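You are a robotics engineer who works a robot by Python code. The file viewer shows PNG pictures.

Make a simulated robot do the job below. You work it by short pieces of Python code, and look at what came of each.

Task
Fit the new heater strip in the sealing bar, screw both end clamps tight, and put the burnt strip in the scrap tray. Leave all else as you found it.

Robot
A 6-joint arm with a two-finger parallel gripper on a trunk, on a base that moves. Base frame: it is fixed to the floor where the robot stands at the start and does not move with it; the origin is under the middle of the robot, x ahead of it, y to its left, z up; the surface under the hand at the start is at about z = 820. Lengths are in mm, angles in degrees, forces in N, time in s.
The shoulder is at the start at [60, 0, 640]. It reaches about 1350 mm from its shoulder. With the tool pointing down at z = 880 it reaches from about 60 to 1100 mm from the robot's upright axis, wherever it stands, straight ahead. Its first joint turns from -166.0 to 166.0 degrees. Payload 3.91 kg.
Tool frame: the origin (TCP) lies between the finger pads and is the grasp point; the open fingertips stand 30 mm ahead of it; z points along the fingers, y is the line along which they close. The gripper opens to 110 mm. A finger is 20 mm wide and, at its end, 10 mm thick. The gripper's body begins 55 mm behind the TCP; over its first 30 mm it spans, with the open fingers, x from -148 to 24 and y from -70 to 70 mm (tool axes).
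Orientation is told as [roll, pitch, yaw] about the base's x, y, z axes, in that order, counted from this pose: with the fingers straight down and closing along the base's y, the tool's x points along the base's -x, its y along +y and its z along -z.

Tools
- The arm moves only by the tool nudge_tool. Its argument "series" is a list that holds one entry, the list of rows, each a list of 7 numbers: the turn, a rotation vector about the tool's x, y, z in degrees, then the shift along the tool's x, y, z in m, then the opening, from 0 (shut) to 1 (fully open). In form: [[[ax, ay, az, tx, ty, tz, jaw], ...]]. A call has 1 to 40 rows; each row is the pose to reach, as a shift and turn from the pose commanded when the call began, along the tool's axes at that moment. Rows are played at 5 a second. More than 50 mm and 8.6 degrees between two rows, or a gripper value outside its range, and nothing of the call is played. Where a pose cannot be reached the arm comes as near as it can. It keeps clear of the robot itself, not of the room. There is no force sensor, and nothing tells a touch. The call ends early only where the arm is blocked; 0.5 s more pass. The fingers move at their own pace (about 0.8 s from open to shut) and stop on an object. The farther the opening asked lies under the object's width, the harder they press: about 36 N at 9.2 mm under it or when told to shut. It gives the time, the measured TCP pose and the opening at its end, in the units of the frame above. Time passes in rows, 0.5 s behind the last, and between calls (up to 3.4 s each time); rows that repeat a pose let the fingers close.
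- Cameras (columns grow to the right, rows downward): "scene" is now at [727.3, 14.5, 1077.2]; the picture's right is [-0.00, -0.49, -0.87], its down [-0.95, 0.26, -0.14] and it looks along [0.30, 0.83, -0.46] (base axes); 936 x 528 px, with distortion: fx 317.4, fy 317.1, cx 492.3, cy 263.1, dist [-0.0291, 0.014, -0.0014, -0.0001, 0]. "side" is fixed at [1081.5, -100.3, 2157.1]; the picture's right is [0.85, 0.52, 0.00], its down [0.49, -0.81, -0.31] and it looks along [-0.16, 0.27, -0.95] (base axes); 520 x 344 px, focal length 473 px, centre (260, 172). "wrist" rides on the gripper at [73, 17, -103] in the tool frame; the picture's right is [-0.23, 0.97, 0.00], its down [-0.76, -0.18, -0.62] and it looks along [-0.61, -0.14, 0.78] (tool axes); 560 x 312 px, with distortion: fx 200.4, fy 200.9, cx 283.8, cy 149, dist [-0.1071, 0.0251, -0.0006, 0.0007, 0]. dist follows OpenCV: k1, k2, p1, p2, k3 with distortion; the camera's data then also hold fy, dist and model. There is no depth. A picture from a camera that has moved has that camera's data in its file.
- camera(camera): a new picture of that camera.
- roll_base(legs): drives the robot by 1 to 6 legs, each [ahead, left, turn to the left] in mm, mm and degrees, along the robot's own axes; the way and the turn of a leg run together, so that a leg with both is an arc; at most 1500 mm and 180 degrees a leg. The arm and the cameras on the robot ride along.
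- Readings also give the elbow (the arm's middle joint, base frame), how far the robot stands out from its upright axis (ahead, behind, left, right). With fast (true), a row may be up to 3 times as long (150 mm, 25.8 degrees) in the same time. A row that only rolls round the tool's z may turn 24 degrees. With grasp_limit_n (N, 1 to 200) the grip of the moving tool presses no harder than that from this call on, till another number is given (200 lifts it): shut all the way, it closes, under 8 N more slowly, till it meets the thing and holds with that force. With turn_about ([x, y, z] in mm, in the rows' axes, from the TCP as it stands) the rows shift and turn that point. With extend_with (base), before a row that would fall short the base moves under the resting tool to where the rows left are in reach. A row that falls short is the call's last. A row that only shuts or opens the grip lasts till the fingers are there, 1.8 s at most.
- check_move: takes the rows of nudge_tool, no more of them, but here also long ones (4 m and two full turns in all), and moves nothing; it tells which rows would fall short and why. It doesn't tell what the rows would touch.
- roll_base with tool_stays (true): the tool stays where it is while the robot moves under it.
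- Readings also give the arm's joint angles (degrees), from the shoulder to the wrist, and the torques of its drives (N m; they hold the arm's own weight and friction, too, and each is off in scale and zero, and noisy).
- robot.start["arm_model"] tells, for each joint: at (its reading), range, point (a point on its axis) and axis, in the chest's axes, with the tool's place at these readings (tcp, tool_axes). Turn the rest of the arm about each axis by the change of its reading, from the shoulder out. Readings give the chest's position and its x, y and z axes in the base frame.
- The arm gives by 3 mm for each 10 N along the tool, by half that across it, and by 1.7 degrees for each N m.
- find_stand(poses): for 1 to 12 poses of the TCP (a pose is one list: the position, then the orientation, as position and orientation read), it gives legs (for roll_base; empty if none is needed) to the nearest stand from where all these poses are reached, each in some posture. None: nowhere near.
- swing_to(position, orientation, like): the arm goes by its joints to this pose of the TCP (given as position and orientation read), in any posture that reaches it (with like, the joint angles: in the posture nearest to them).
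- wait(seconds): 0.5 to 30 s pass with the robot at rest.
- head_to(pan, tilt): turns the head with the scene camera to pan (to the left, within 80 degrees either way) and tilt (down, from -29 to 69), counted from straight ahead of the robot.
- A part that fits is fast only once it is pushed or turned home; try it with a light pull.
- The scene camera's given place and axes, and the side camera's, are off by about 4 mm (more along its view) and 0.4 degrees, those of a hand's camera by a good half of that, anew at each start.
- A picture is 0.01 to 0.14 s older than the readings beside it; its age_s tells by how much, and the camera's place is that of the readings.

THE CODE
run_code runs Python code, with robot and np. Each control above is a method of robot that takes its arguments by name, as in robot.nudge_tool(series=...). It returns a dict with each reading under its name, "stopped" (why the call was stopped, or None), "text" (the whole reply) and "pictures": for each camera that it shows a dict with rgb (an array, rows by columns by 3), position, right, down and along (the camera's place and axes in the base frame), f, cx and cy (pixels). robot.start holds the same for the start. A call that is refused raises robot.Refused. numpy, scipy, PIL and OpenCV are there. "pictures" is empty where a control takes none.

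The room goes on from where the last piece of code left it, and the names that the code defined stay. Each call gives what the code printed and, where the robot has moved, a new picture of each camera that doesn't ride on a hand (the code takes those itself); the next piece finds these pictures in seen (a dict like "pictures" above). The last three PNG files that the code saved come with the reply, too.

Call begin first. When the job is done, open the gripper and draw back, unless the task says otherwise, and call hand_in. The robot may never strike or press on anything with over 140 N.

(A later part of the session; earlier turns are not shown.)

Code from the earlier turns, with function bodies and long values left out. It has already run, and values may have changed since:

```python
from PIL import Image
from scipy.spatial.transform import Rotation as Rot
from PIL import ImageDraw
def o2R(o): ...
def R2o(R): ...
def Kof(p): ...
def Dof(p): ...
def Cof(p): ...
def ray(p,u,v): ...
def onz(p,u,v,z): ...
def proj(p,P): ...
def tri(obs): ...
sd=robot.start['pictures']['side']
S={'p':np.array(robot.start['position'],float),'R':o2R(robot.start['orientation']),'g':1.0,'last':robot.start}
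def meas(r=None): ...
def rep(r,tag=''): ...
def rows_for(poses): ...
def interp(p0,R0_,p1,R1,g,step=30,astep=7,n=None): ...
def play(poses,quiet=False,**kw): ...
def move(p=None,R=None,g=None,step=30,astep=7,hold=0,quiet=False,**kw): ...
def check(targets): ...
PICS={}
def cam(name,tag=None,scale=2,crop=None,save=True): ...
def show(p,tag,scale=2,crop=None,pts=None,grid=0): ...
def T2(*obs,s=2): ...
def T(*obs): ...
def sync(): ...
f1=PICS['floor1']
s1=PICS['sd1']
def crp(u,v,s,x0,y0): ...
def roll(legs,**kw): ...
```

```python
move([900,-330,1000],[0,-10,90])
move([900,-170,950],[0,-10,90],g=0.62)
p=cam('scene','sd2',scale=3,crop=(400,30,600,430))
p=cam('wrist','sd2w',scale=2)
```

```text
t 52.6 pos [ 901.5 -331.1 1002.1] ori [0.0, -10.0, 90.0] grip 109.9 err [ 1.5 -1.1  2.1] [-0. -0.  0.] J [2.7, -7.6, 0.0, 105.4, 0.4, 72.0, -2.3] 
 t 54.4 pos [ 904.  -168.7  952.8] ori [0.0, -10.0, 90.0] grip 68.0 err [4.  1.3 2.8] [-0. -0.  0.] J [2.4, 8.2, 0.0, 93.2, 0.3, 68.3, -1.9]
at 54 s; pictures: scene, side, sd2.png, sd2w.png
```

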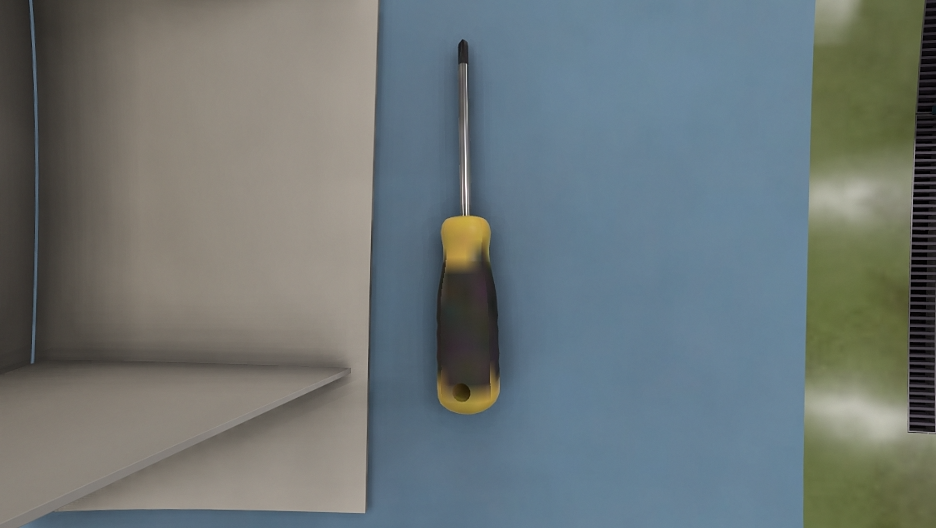

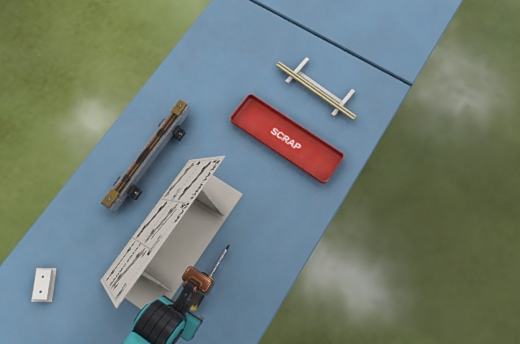

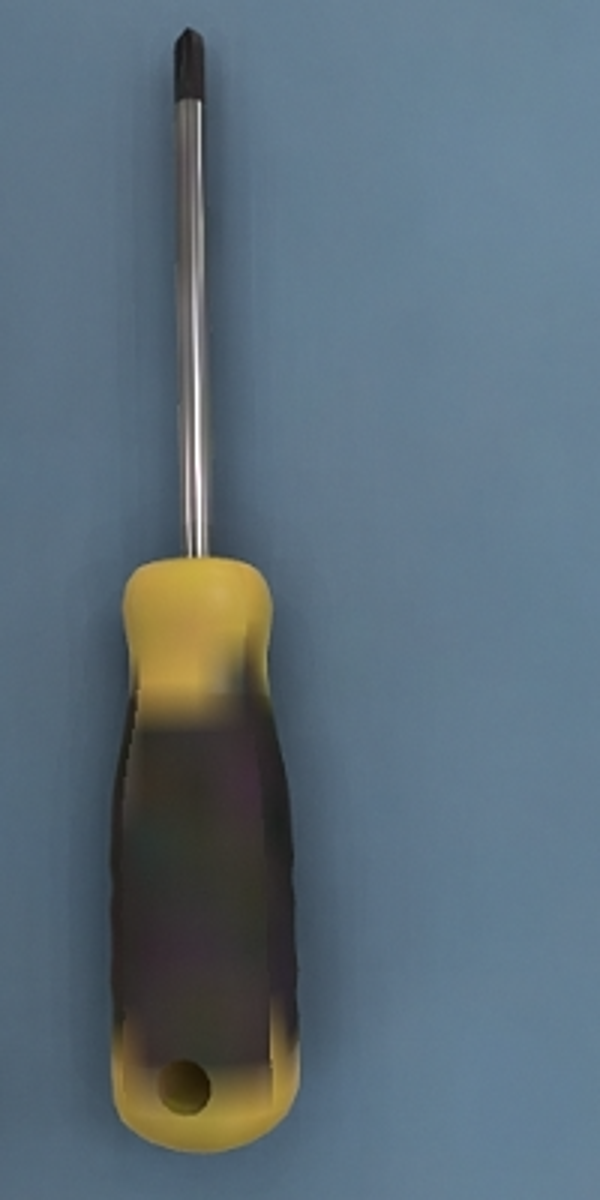

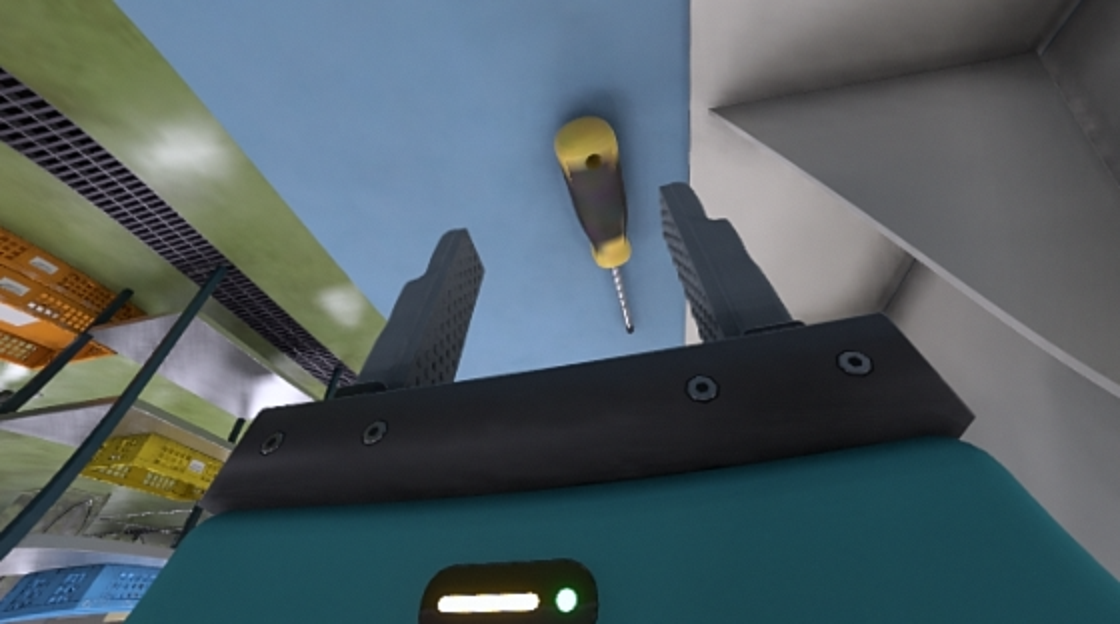

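```python
s2=PICS['sd2']; s2w=PICS['sd2w']
print('tip',tri([(s2,*crp(188,27,3,400,30)),(s2w,315.2,166.3)]),tri([(s2,*crp(188,27,3,400,30)),(s1,*crp(272,439,3,300,130))]))
print('hole',tri([(s2,*crp(184,1086,3,400,30)),(s2w,296.3,80)]))
for n,(u,v) in dict(tip=(188,27),neck=(198,558),end=(205,1152),w1=(112,1000),w2=(298,1000),w3=(112,850),w4=(293,850)).items():
    print(n,onz(s2,*crp(u,v,3,400,30),835))
sync()
move([896,-290,900],[0,-50,90])
p=cam('scene','sd3',scale=4,crop=(400,120,600,400))
```

```text
tip (array([887.59,  47.75, 821.31]), [0.54, 0.54]) (array([889.98,  42.39, 829.46]), [2.2, 2.2])
hole (array([ 889.5 , -147.5 ,  845.66]), [1.12, 1.12])
tip [888.32  38.08 835.  ]
neck [890.07 -57.48 835.  ]
end [ 891.04 -163.63  835.  ]
w1 [ 874.56 -136.24  835.  ]
w2 [ 907.7  -136.28  835.  ]
w3 [ 874.67 -109.41  835.  ]
w4 [ 906.85 -109.45  835.  ]
 t 56.2 pos [ 893.  -290.4  901.5] ori [-0.2, -50.1, 89.9] grip 68.0 err [-3.  -0.4  1.5] [ 0.1  -0.13 -0.25] J [1.9, -12.0, 0.0, 127.7, 3.8, 14.2, -4.6]
at 56 s; pictures: scene, side, sd3.png
```

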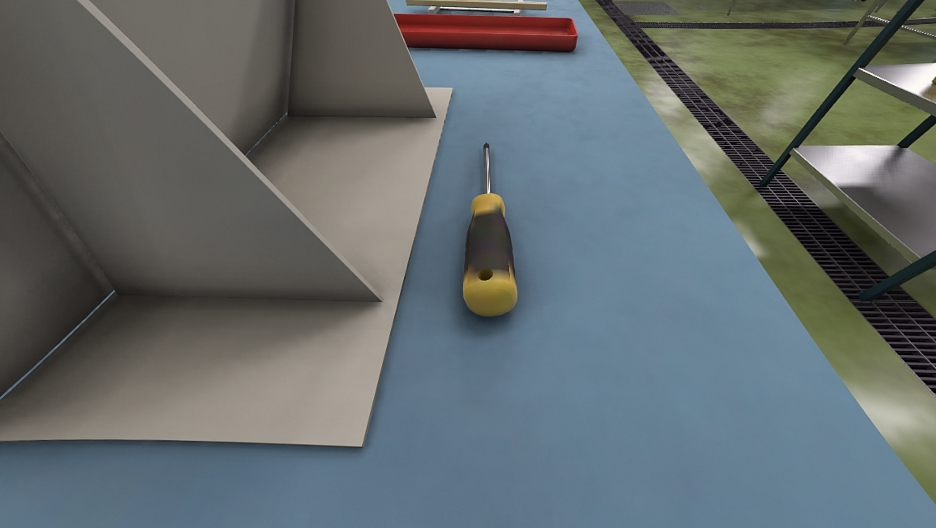

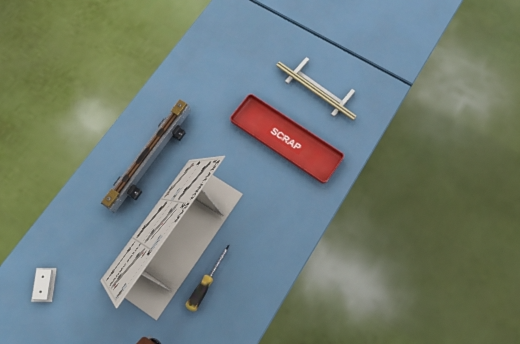

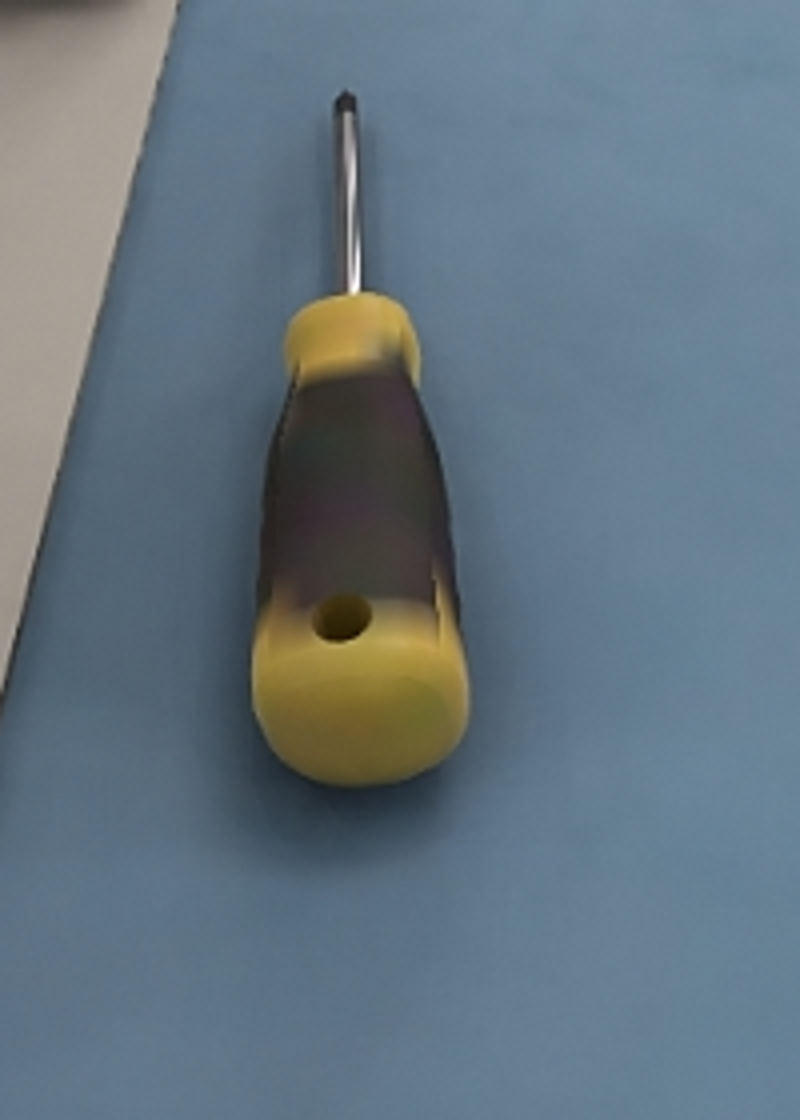

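```python
s3=PICS['sd3']
print('tip',tri([(s2,*crp(188,27,3,400,30)),(s3,*crp(346,91,4,400,120))]))
print('hole',tri([(s2,*crp(184,1086,3,400,30)),(s3,*crp(343,617,4,400,120))]))
print('sign base corner',tri([(s2,366,513),(s3,362,446)]))
print('gusset',tri([(s2,350,372),(s3,381,300)]))
sync()
move([892,-140,930],[0,-10,91],g=0.55)
r=robot.head_to(pan=0,tilt=50); rep(r)
move([892,-118,885],[0,0,91])
p=cam('scene','g1',scale=1); p=cam('wrist','g1w',scale=2)
print(p['R'].T@(PICS['g1']['position']-p['tcp']))
```

```text
tip (array([887.81,  42.64, 828.62]), [0.07, 0.07])
hole (array([ 889.17, -145.04,  851.46]), [0.22, 0.22])
sign base corner (array([ 830.35, -228.2 ,  822.31]), [0.25, 0.25])
gusset (array([ 822.24, -145.05,  824.06]), [0.53, 0.53])
 t 58.0 pos [ 892.  -141.1  925.9] ori [-0.1, -10.0, 91.0] grip 61.0 err [ 0.  -1.1 -4.1] [ 0.   -0.1  -0.02] J [1.3, 11.3, 0.0, 91.9, 0.3, 66.6, -2.0] 
 t 59.2 pos [ 891.  -141.6  926.2] ori [0.0, -10.0, 91.0] grip 61.0 err [-1.  -1.6 -3.8] [ 0.  0. -0.] J [1.3, 11.2, 0.0, 92.1, 0.3, 66.5, -2.0] 
 t 60.8 pos [ 890.2 -118.5  880.7] ori [0.0, 0.2, 91.0] grip 61.0 err [-1.8 -0.5 -4.3] [-0.2 -0.   0. ] J [1.2, 17.5, 0.0, 87.9, 0.0, 74.5, -1.8] 
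[-61.06  -0.87 -38.61]
at 61 s; pictures: scene, side, g1.png, g1w.png
```

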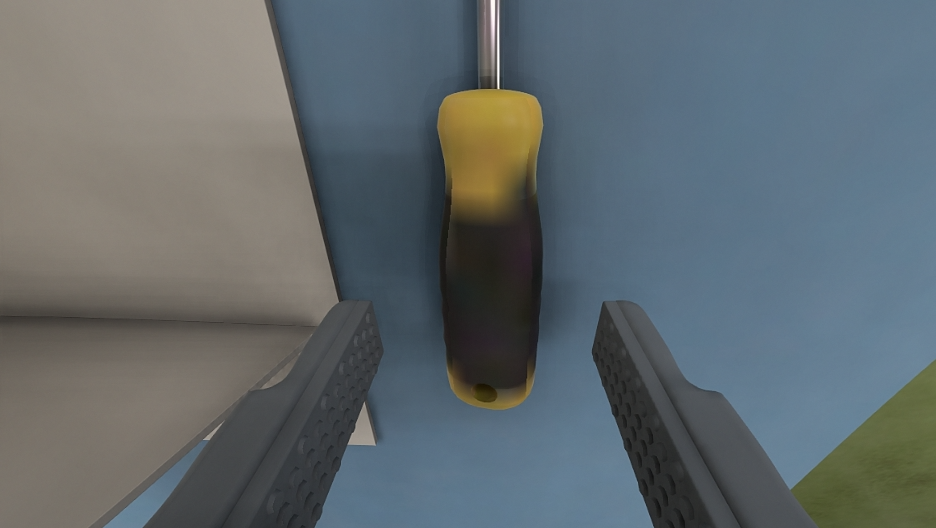

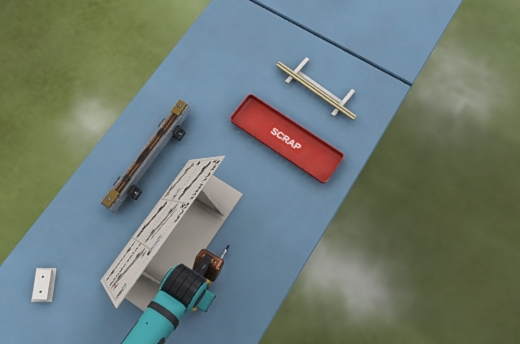

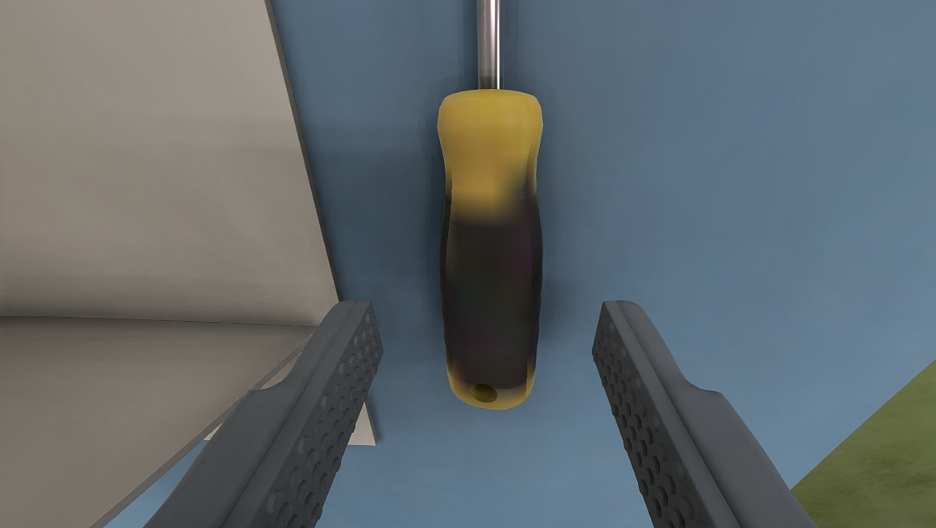

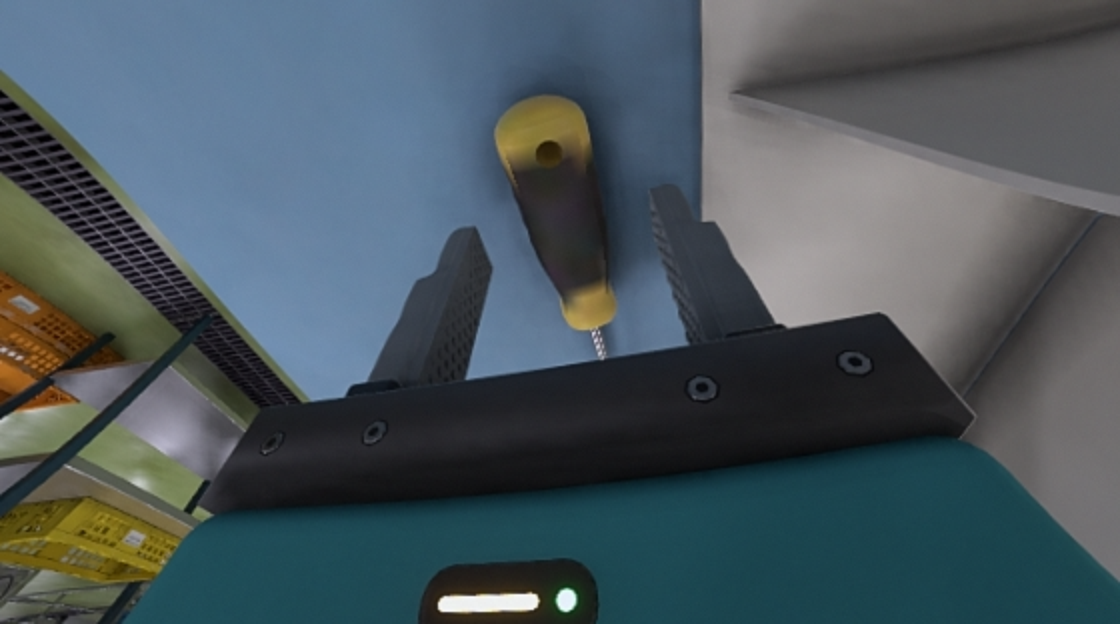

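```python
def rel(d,**kw): return move(S['p']+np.array(d,float),**kw)
def grip(g,n=1,**kw): return play([(S['p'],S['R'],g)]*n,**kw)
rel([0.5,2,-25],step=10)
grip(0.0,2)
p=cam('scene','g2',save=False); SD_GRASP0=meas()
rel([0,0,40],step=10)
p=cam('wrist','g2w',scale=1.5)
```

```text
t 61.7 pos [ 892.4 -116.2  857.1] ori [0.0, 0.2, 91.0] grip 61.0 err [-0.1 -0.2 -2.9] [-0.2 -0.   0. ] J [1.3, 18.2, 0.0, 89.6, 0.0, 72.2, -1.9] 
 t 62.7 pos [ 893.1 -116.2  856.2] ori [0.0, 0.2, 91.1] grip 32.7 err [ 0.6 -0.2 -3.8] [-0.2 -0.   0.1] J [1.3, 18.3, 0.0, 89.4, 0.0, 72.3, -1.9] 
 t 64.1 pos [ 891.3 -114.7  898. ] ori [-0.1, 0.1, 91.0] grip 32.7 err [-1.2  1.3 -2. ] [-0.1 -0.1  0. ] J [1.3, 17.5, 0.0, 86.2, 0.0, 76.1, -1.8]
at 64 s; pictures: scene, side, g2w.png
```

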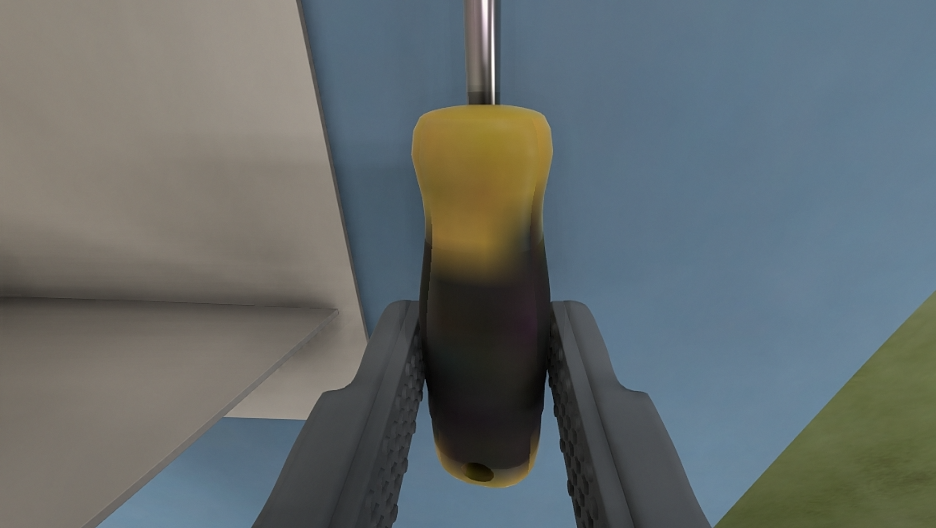

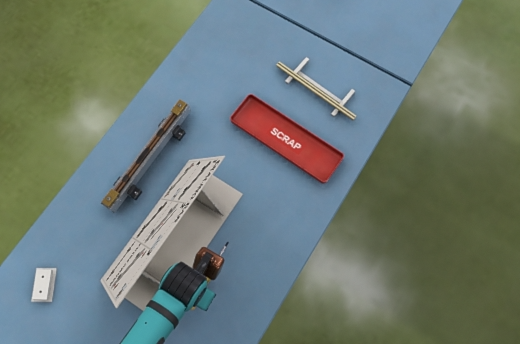

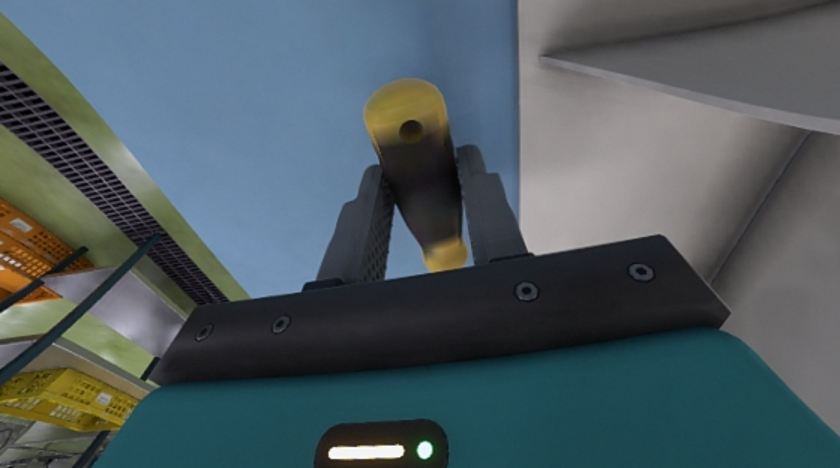

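```python
move([892,-420,980],[0,0,91])
move([885,-470,1120],[0,0,90.7])
roll([[0,0,-90.7]])
x,y,h=S['last']['robot x, y, heading']
roll([[-x-10,0,0]])
x,y,h=S['last']['robot x, y, heading']
d=Rot.from_euler('z',-h,degrees=True).apply([-10-x,130-y,0]); print(d)
roll([[float(d[0]),float(d[1]),0]])
```

```text
t 66.8 pos [ 891.4 -421.6  975.7] ori [-0.1, 0.1, 91.0] grip 32.7 err [-0.6 -1.6 -4.3] [-0.1 -0.1  0. ] J [1.7, -12.7, 0.0, 112.3, 0.0, 80.4, -2.3] 
 t 68.3 pos [ 884.2 -469.4 1116.2] ori [-0.1, 0.1, 91.0] grip 32.7 err [-0.8  0.6 -3.8] [-0.1 -0.1  0.3] J [0.9, -16.7, 0.0, 100.8, 0.0, 95.9, -1.5] 
 t 72.4 pos [1356.5 -963.6 1117.6] ori [0.0, 0.1, -0.7] grip 32.7 err [0. 0. 0.] [0. 0. 0.] J [1.0, -16.7, 0.0, 100.8, 0.0, 95.9, -1.5] 
[879.4, -946.5, -1.4]
 t 77.2 pos [ 446.9 -940.5 1116.8] ori [0.0, 0.2, -0.6] grip 32.7 err [0. 0. 0.] [0. 0. 0.] J [1.0, -16.6, 0.0, 100.8, 0.0, 95.9, -1.5] 
[-28.2, -924.5, -1.1]
[  -2.05 1054.66    0.  ]
 t 82.6 pos [ 468.1  109.6 1118.1] ori [-0.2, 0.1, -1.1] grip 32.7 err [0. 0. 0.] [0. 0. 0.] J [0.9, -16.7, 0.0, 100.8, 0.0, 95.9, -1.5] 
[-11.2, 126.0, -1.5]
at 83 s; pictures: scene, side
```

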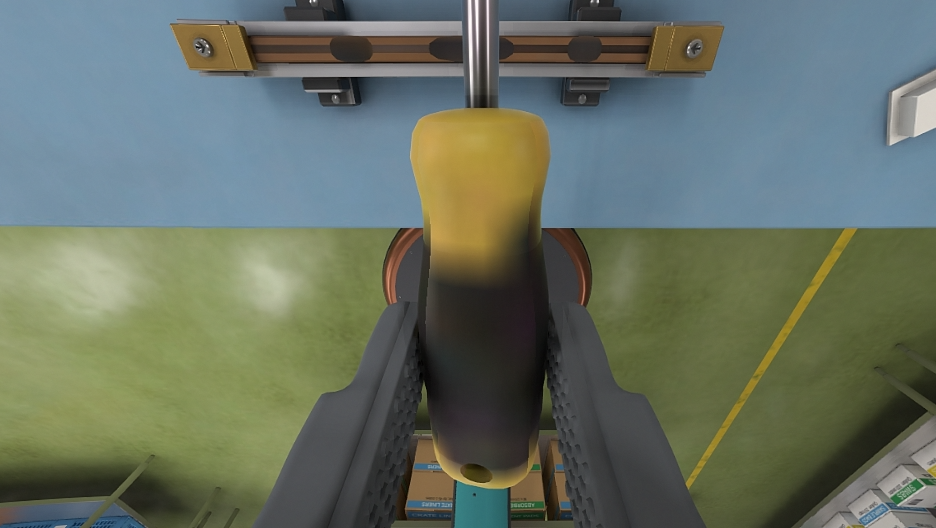

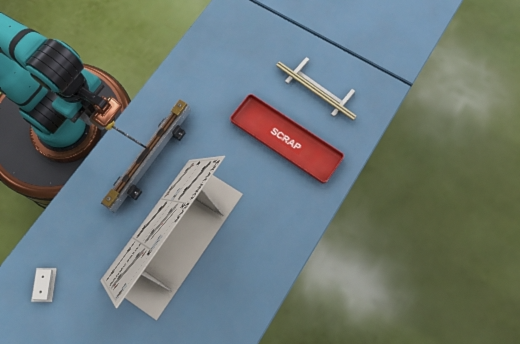

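```python
check([([430,620,900],[0,0,-1]),([430,620,856],[0,0,-1]),([430,620,980],[0,0,-1]),([300,620,950],[0,-87,-1]),([320,620,836],[0,-87,-1]),([430,620,836],[0,-87,-1])])
move([430,620,1000],[0,0,-1])
move([430,620,900],[0,0,-1])
p=cam('scene','pk1',save=False)
p=cam('wrist','pk1w',scale=1.5)
```

```text
every row is in reach
 t 87.5 pos [ 428.4  620.  1000.6] ori [-0.2, 0.1, -1.1] grip 32.7 err [-1.6  0.   0.6] [-0.2  0.1 -0.1] J [-54.3, 2.0, 0.0, 95.2, 0.0, 82.7, 53.8] 
 t 88.8 pos [428.  618.  900.4] ori [-0.2, 0.1, -1.1] grip 32.7 err [-2.  -2.   0.4] [-0.2  0.1 -0.1] J [-54.2, 3.2, 0.0, 104.4, 0.0, 72.4, 53.7]
at 89 s; pictures: scene, side, pk1w.png
```

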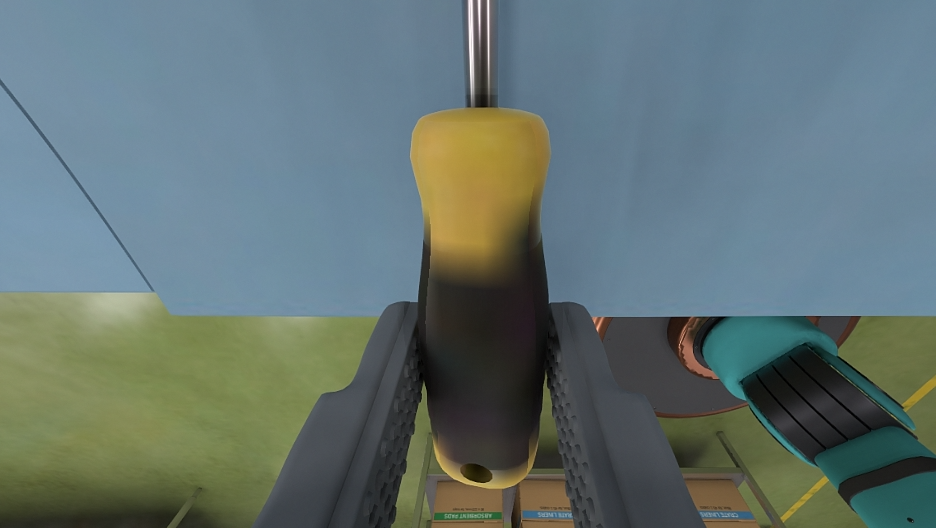

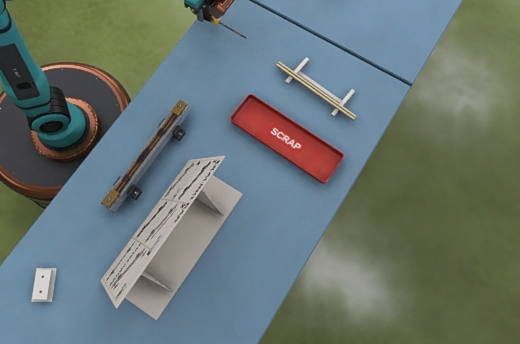

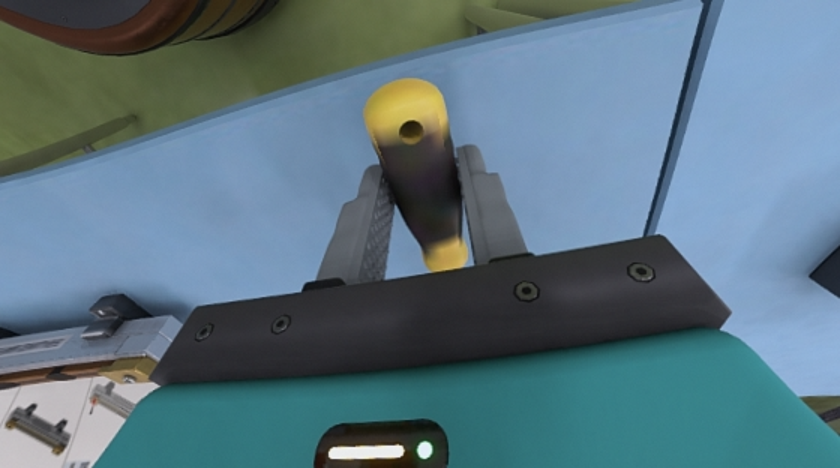

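```python
p=PICS['pk1']; print(onz(p,200,315.5,820),onz(p,380,316,820),onz(p,590,316.5,820))
p=PICS['pk1w']; print(onz(p,300/1.5,88/1.5,820),onz(p,500/1.5,40/1.5,820))
```

```text
[393.87 760.34 820.  ] [392.44 672.26 820.  ] [390.23 570.96 820.  ]
[381.1  552.86 820.  ] [385.31 670.37 820.  ]
at 89 s; pictures: none, as the robot has not moved
```

```python
rel([0,0,-30],step=15)
rel([0,0,-14],step=5)
grip(0.36,2)
grip(0.55,2)
rel([0,0,70],step=15)
r=robot.head_to(pan=0,tilt=10); rep(r)
move([410,620,940],[0,-10,-1])
p=cam('scene','pk2',save=False)
```

```text
t 89.7 pos [430.5 619.9 870.4] ori [-0.2, 0.1, -1.1] grip 32.7 err [ 0.5 -0.1  0.4] [-0.2  0.1 -0.1] J [-54.2, 4.0, 0.0, 106.6, 0.0, 69.3, 53.7] 
 t 90.6 pos [429.6 620.  857.3] ori [-0.2, 0.1, -1.1] grip 32.7 err [-0.4  0.   1.3] [-0.2  0.1 -0.1] J [-54.3, 4.4, 0.0, 107.6, 0.0, 67.9, 53.8] 
 t 91.4 pos [429.9 619.6 856.9] ori [-0.2, 0.2, -1.1] grip 39.6 err [-0.1 -0.4  0.9] [-0.2  0.2 -0.1] J [-54.2, 4.5, 0.0, 107.7, 0.0, 67.9, 53.7] 
 t 92.2 pos [429.3 620.1 857.1] ori [0.2, -0.2, -1.1] grip 60.4 err [-0.7  0.1  1.1] [ 0.2 -0.2 -0.1] J [-54.3, 4.3, 0.0, 107.8, 0.0, 67.5, 53.8] 
 t 93.7 pos [428.7 620.  927.7] ori [0.2, -0.2, -1.1] grip 60.4 err [-1.3  0.   1.7] [ 0.2 -0.2 -0.1] J [-54.2, 2.7, 0.0, 102.2, 0.0, 74.7, 53.7] 
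 t 94.9 pos [428.2 619.7 927.9] ori [0.2, -0.2, -1.1] grip 60.4 err [-1.8 -0.3  1.9] [ 0.2 -0.2 -0.1] J [-54.3, 2.6, 0.0, 102.2, 0.0, 74.7, 53.7] 
 t 95.9 pos [409.9 619.5 940.8] ori [0.0, -10.0, -0.9] grip 60.4 err [-0.1 -0.5  0.8] [-0.  -0.   0.1] J [-58.6, -0.3, 0.0, 104.5, -9.0, 70.6, 60.7]
at 96 s; pictures: scene, side
```

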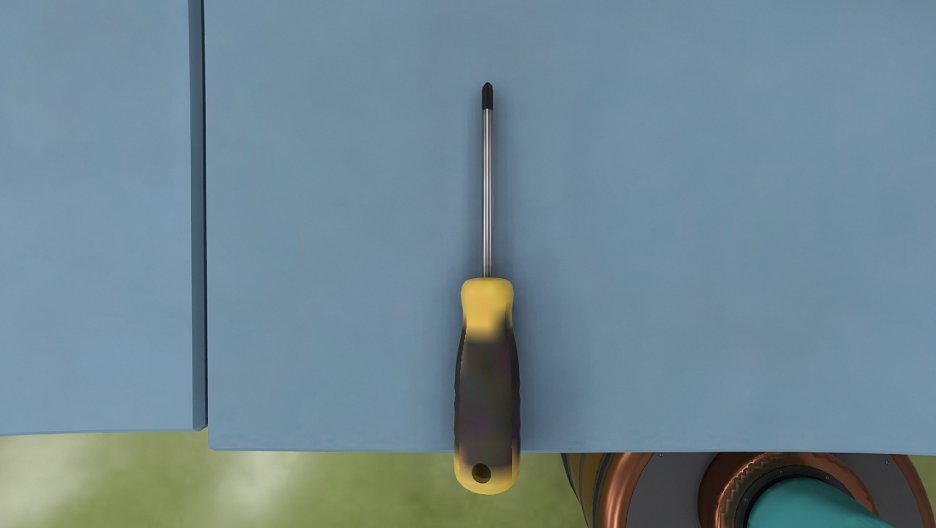

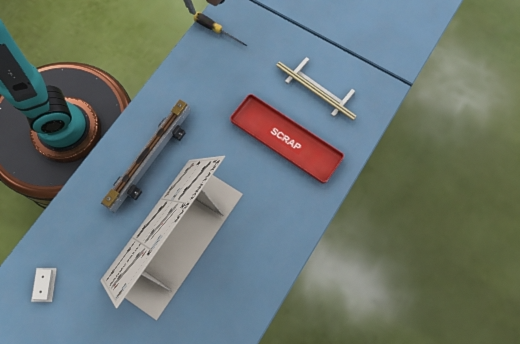

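```python
p=PICS['pk2']
tipP=onz(p,487.5,82,828.6); endP=onz(p,487,494.5,836); print(tipP,endP,onz(p,454.5,440,836),onz(p,520,440,836),onz(p,440,451,820))
dv=tipP-endP; yaw=np.degrees(np.arctan2(dv[1],dv[0])); print(yaw,np.linalg.norm(dv))
move([330,621,960],[0,-50,-1])
p=cam('scene','pk3',save=False)
move([300,622,900],[0,-87.8,-1])
r=robot.head_to(pan=0,tilt=35); rep(r)
move([320,622,838],[0,-87.8,-1],step=15)
p=cam('scene','pk4',save=False)
p=cam('wrist','pk4w',scale=1.5)
```

```text
[588.7  618.67 828.6 ] [379.52 622.29 836.  ] [407.46 637.95 836.  ] [406.91 605.44 836.  ] [392.39 648.08 820.  ]
-0.9910127289605516 209.34536849563204
 t 97.5 pos [329.  619.7 960.7] ori [0.2, -50.1, -1.1] grip 60.4 err [-1.  -1.3  0.7] [ 0.13 -0.1   0.05] J [-78.3, -6.7, 0.0, 116.3, -53.9, 68.3, 98.2] 
 t 99.2 pos [299.3 620.9 899.7] ori [2.0, -87.9, -2.7] grip 60.4 err [-0.7 -1.1 -0.3] [ 0.07 -0.1   0.3 ] J [-87.1, 0.7, 0.0, 130.2, -90.9, 85.9, 131.1] 
 t 100.4 pos [299.4 620.9 899.4] ori [-0.7, -88.0, 0.0] grip 60.4 err [-0.6 -1.1 -0.6] [-0.03 -0.2   0.3 ] J [-87.1, 0.8, 0.0, 130.2, -90.9, 86.0, 131.0] 
 t 101.7 pos [318.3 620.5 838.7] ori [-0.3, -88.1, -0.3] grip 60.4 err [-1.7 -1.5  0.7] [-0.01 -0.3   0.4 ] J [-84.8, 5.2, 0.0, 133.3, -93.2, 84.7, 138.7]
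at 102 s; pictures: scene, side, pk4w.png
```

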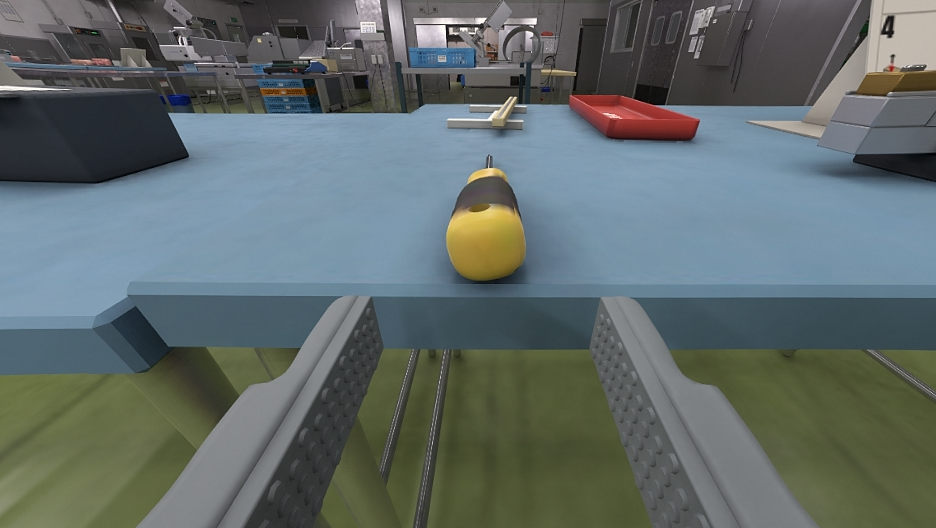

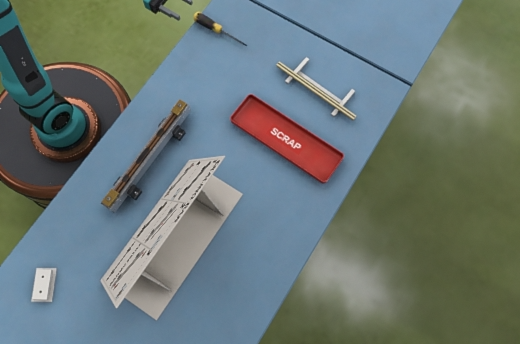

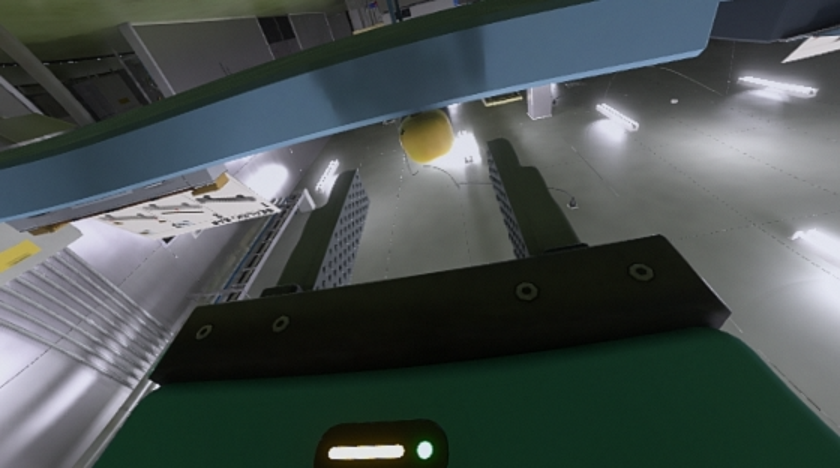

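```python
k2_,k3_,k4_=PICS['pk2'],PICS['pk3'],PICS['pk4']
print('hole',tri([(k2_,481.3,473.3),(k4_,479.5,207.5)]))
print('tip',tri([(k2_,487.5,82),(k4_,489.5,154)]))
print('corner',tri([(k2_,210,446),(k4_,131,282)]))
print('end',tri([(k4_,486,244),(PICS['pk4w'],426/1.5,138/1.5)]))
# finger tips in tool frame
def totool(p): 
    q=dict(p); q['position']=p['R'].T@(p['position']-p['tcp'])
    for k in ('right','down','along'): q[k]=p['R'].T@p[k]
    return q
q=totool(k4_); print(q['position'],q['along'])
print(proj(q,[[-10,30.2,30],[10,30.2,30],[-10,-30.2,30],[10,-30.2,30]]))
show(k4_,'a',4,(300,140,680,380),pts=proj(q,[[-10,30.2,30],[10,30.2,30],[-10,-30.2,30],[10,-30.2,30]]),grid=20)
```

```text
hole (array([401.19, 623.97, 852.02]), [0.24, 0.24])
tip (array([588.05, 618.56, 829.73]), [0.1, 0.1])
corner (array([395.89, 775.92, 819.98]), [0.88, 0.88])
end (array([399.11, 620.18, 836.37]), [1.12, 1.12])
[-60.36  -0.49 -38.42] [ 0.5  -0.    0.87]
[[376.19 297.98]
 [388.69 352.02]
 [602.27 297.38]
 [590.47 351.36]]
at 102 s; pictures: a.png
```

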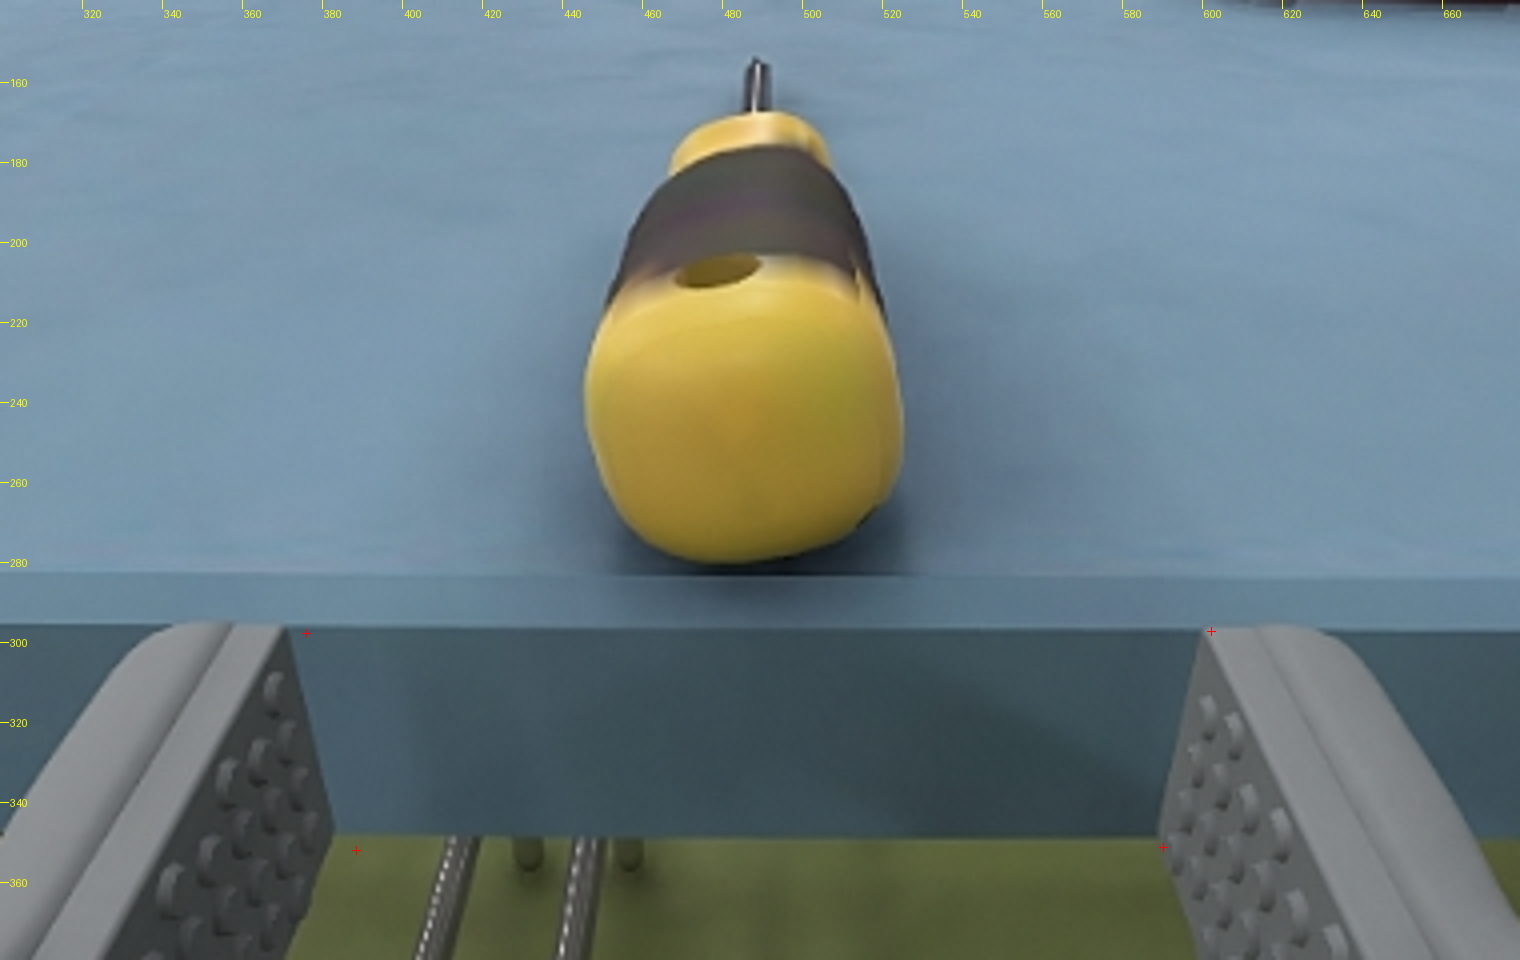

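```python
move([385,622.5,837],[0,-87.8,-1],step=12)
move([426,622,835.5],[0,-87.8,-1],step=8)
p=cam('scene','pk5',save=False)
p=cam('wrist','pk5w',scale=1.5)
```

```text
t 103.4 pos [384.1 621.  836.4] ori [-0.5, -88.0, -0.3] grip 60.4 err [-0.9 -1.5 -0.6] [-0.02 -0.2   0.2 ] J [-77.5, 6.4, 0.0, 132.0, -98.7, 79.9, 139.1] 
 t 104.9 pos [425.2 621.6 835. ] ori [-1.0, -88.0, 0.3] grip 60.4 err [-0.8 -0.4 -0.5] [-0.04 -0.2   0.3 ] J [-73.1, 7.5, 0.0, 130.7, -102.0, 76.9, 139.3]
at 105 s; pictures: scene, side, pk5w.png
```

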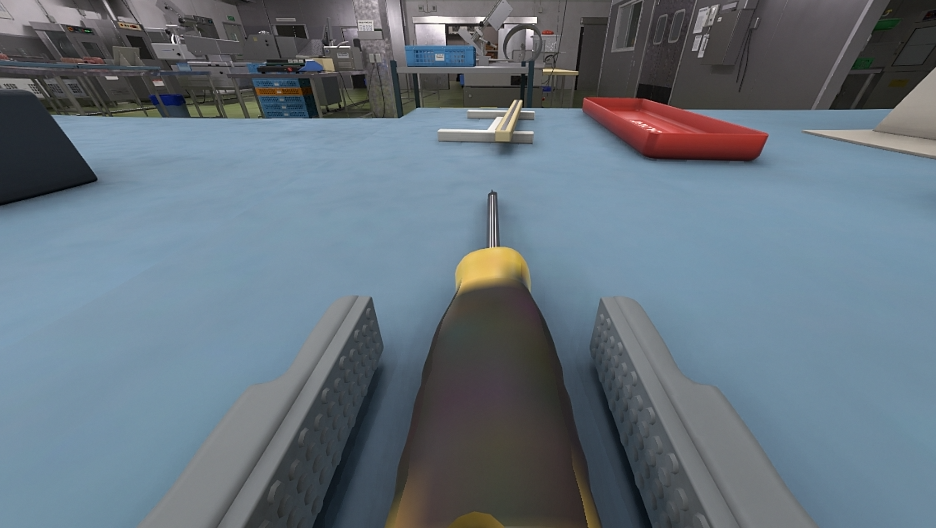

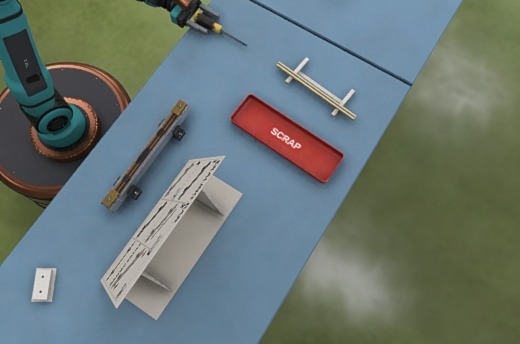

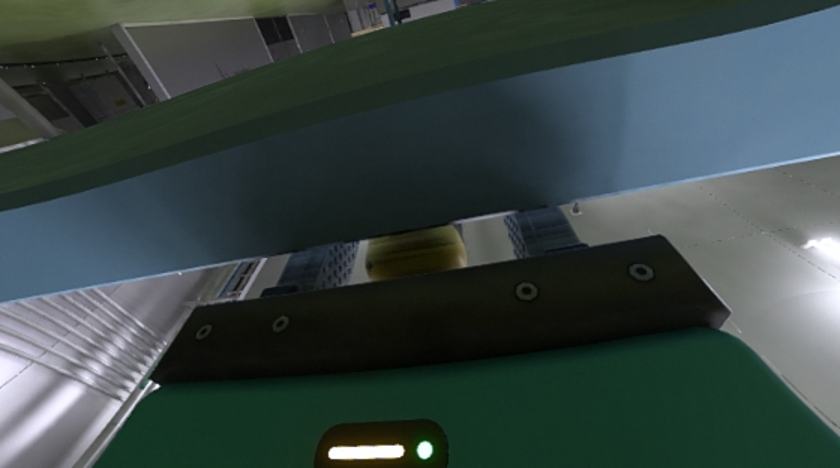

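```python
q=totool(PICS['pk5']); print(proj(q,[[0,0,162]]))
rel([0,-0.7,0])
grip(0.0,2)
PARK=meas(); PARKcmd=(S['p'].copy(),S['R'].copy())
p=cam('scene','pk6',save=False)
rel([0,0,30],step=8)
rel([0,0,110],step=25)
p=cam('scene','h1',scale=4,crop=(420,150,560,300))
p=cam('wrist','h1w',scale=2)
```

```text
[[491.37 189.91]]
 t 105.5 pos [424.6 620.6 835.1] ori [-0.9, -88.0, 0.3] grip 60.4 err [-1.4 -0.7 -0.4] [-0.03 -0.2   0.4 ] J [-73.1, 7.4, 0.0, 130.8, -102.1, 76.9, 139.4] 
 t 106.2 pos [424.5 620.4 835.4] ori [-3.4, -87.9, 2.8] grip 32.5 err [-1.5 -0.9 -0.1] [-0.13 -0.1   0.4 ] J [-73.1, 7.3, 0.0, 130.9, -102.0, 76.9, 139.3] 
 t 107.5 pos [424.8 620.6 866.2] ori [-3.5, -87.8, 2.7] grip 32.5 err [-1.2 -0.7  0.7] [-0.13 -0.    0.2 ] J [-73.1, 5.2, 0.0, 129.4, -101.0, 76.1, 135.6] 
 t 109.0 pos [424.5 619.1 975.6] ori [-3.9, -87.8, 3.1] grip 32.5 err [-1.5 -2.2  0.1] [-0.15 -0.    0.2 ] J [-73.1, -1.5, 0.0, 123.4, -97.7, 73.9, 122.6]
at 109 s; pictures: scene, side, h1.png, h1w.png
```

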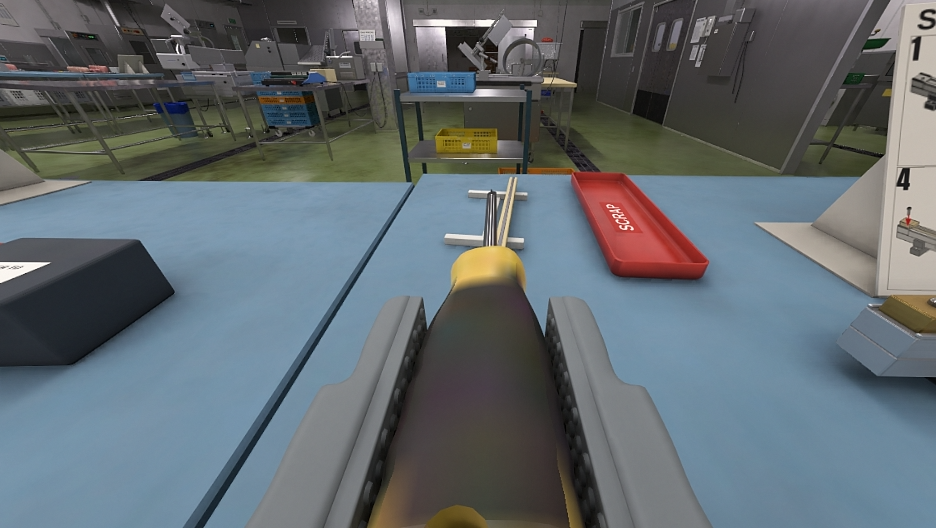

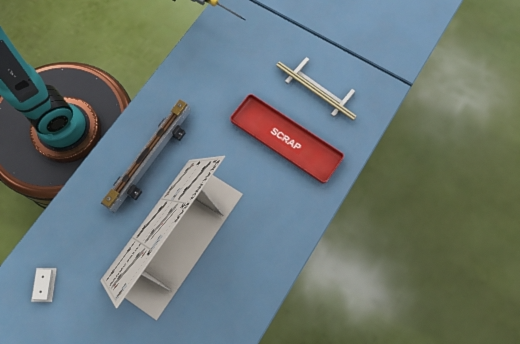

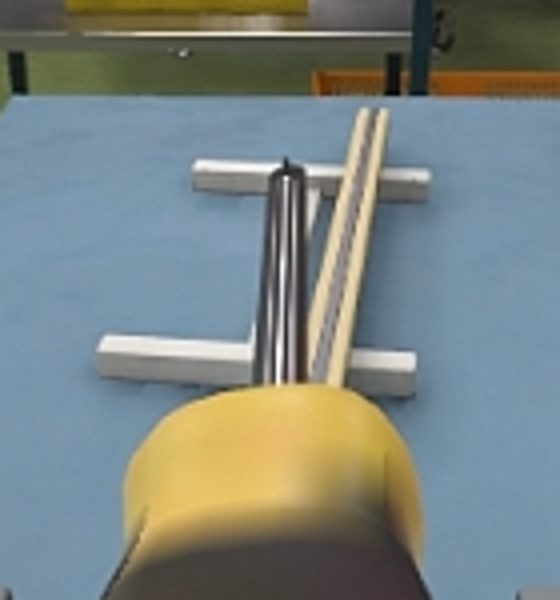

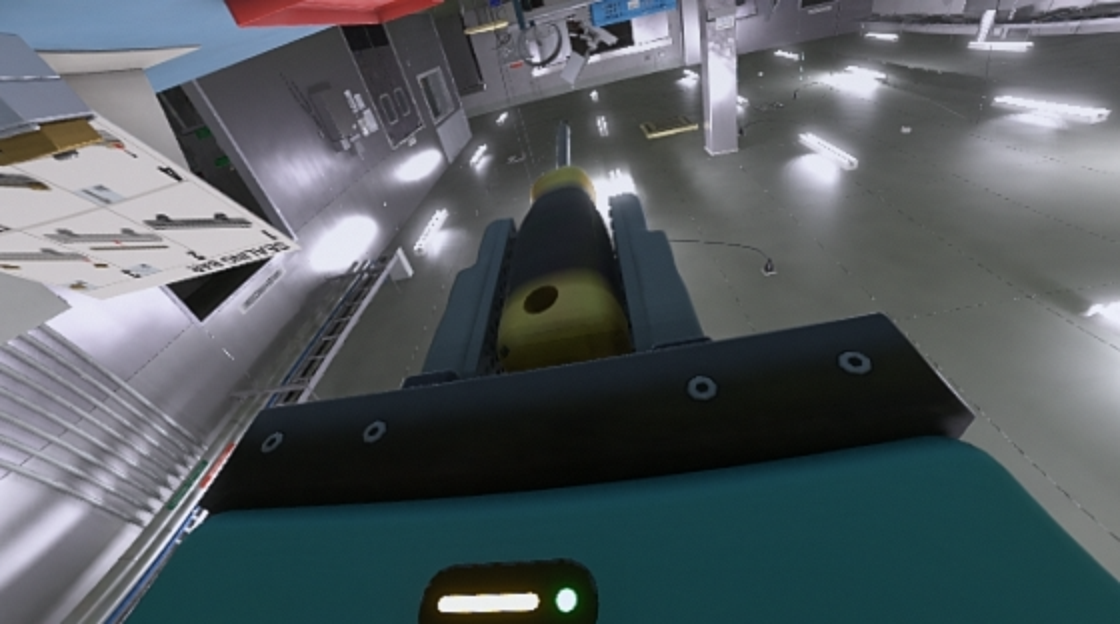

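```python
move([400,560,1100],[0,-45,-1])
move([520,480,1090],[0,0,0])
def head(pan,tilt):
    r=robot.head_to(pan=pan,tilt=tilt); S['last']=r; return r
TIP=np.array([0,0,162.])
ims=[]
def cropat(p,uv,half,scale):
    x0,y0=int(round(uv[0]))-half,int(round(uv[1]))-half
    im=Image.fromarray(p['rgb']).crop((x0,y0,x0+2*half,y0+2*half)).resize((2*half*scale,)*2,Image.BICUBIC)
    d=ImageDraw.Draw(im)
    stp=5 if half<=20 else 10
    for u in range((x0//stp+1)*stp,x0+2*half,stp):
        X=(u-x0+.5)*scale; d.line([X,0,X,6],fill=(255,255,0)); 
        if u%10==0: d.text((X+2,6),str(u),fill=(255,255,0))
    for v in range((y0//stp+1)*stp,y0+2*half,stp):
        Y=(v-y0+.5)*scale; d.line([0,Y,6,Y],fill=(255,255,0)); 
        if v%10==0: d.text((8,Y-5),str(v),fill=(255,255,0))
    im.info['o']=(x0,y0,scale); return im
def mark(im,uv,c=(255,0,0),r=4):
    x0,y0,s=im.info['o']; X=(uv[0]-x0+.5)*s;Y=(uv[1]-y0+.5)*s
    d=ImageDraw.Draw(im); d.line([X-r,Y,X+r,Y],fill=c);d.line([X,Y-r,X,Y+r],fill=c); return im
def sheet(ims,name='a',cols=None):
    cols=cols or len(ims); w=max(i.width for i in ims);h=max(i.height for i in ims)
    rows=(len(ims)+cols-1)//cols
    o=Image.new('RGB',(w*cols,h*rows))
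    for i,im in enumerate(ims): o.paste(im,((i%cols)*w,(i//cols)*h))
    o.save(name+'.png'); print([i.info.get('o') for i in ims])
cal=[]
for pan,tilt in [(-30,5),(30,5),(0,0)]:
    head(pan,tilt); p=cam('scene',save=False); cal.append(p)
cal.append(cam('wrist',save=False))
for p in cal:
    uv=proj(totool(p),TIP)[0]; print(uv,totool(p)['position']); ims.append(mark(cropat(p,uv,20,9),uv))
sheet(ims)
```

```text
t 111.0 pos [ 398.2  558.3 1100.1] ori [-0.1, -44.9, -0.8] grip 32.4 err [-1.8 -1.7  0.1] [-0.07  0.1   0.13] J [-66.9, -11.6, 0.0, 104.7, -43.1, 71.1, 74.9] 
 t 112.9 pos [ 519.3  476.9 1089.8] ori [0.1, 0.1, 0.1] grip 32.4 err [-0.7 -3.1 -0.2] [0.1 0.1 0.1] J [-38.5, -1.1, 0.0, 89.2, 0.0, 91.9, 37.0] 
[223.53 426.36] [-102.93  -45.59  -50.36]
[765.03 427.32] [-103.1    47.51  -50.2 ]
[493.6  435.85] [-110.93    0.88  -39.59]
[283.99  65.01] [  72.25   17.51 -103.74]
[(204, 406, 9), (745, 407, 9), (474, 416, 9), (264, 45, 9)]
at 117 s; pictures: scene, side, a.png
```

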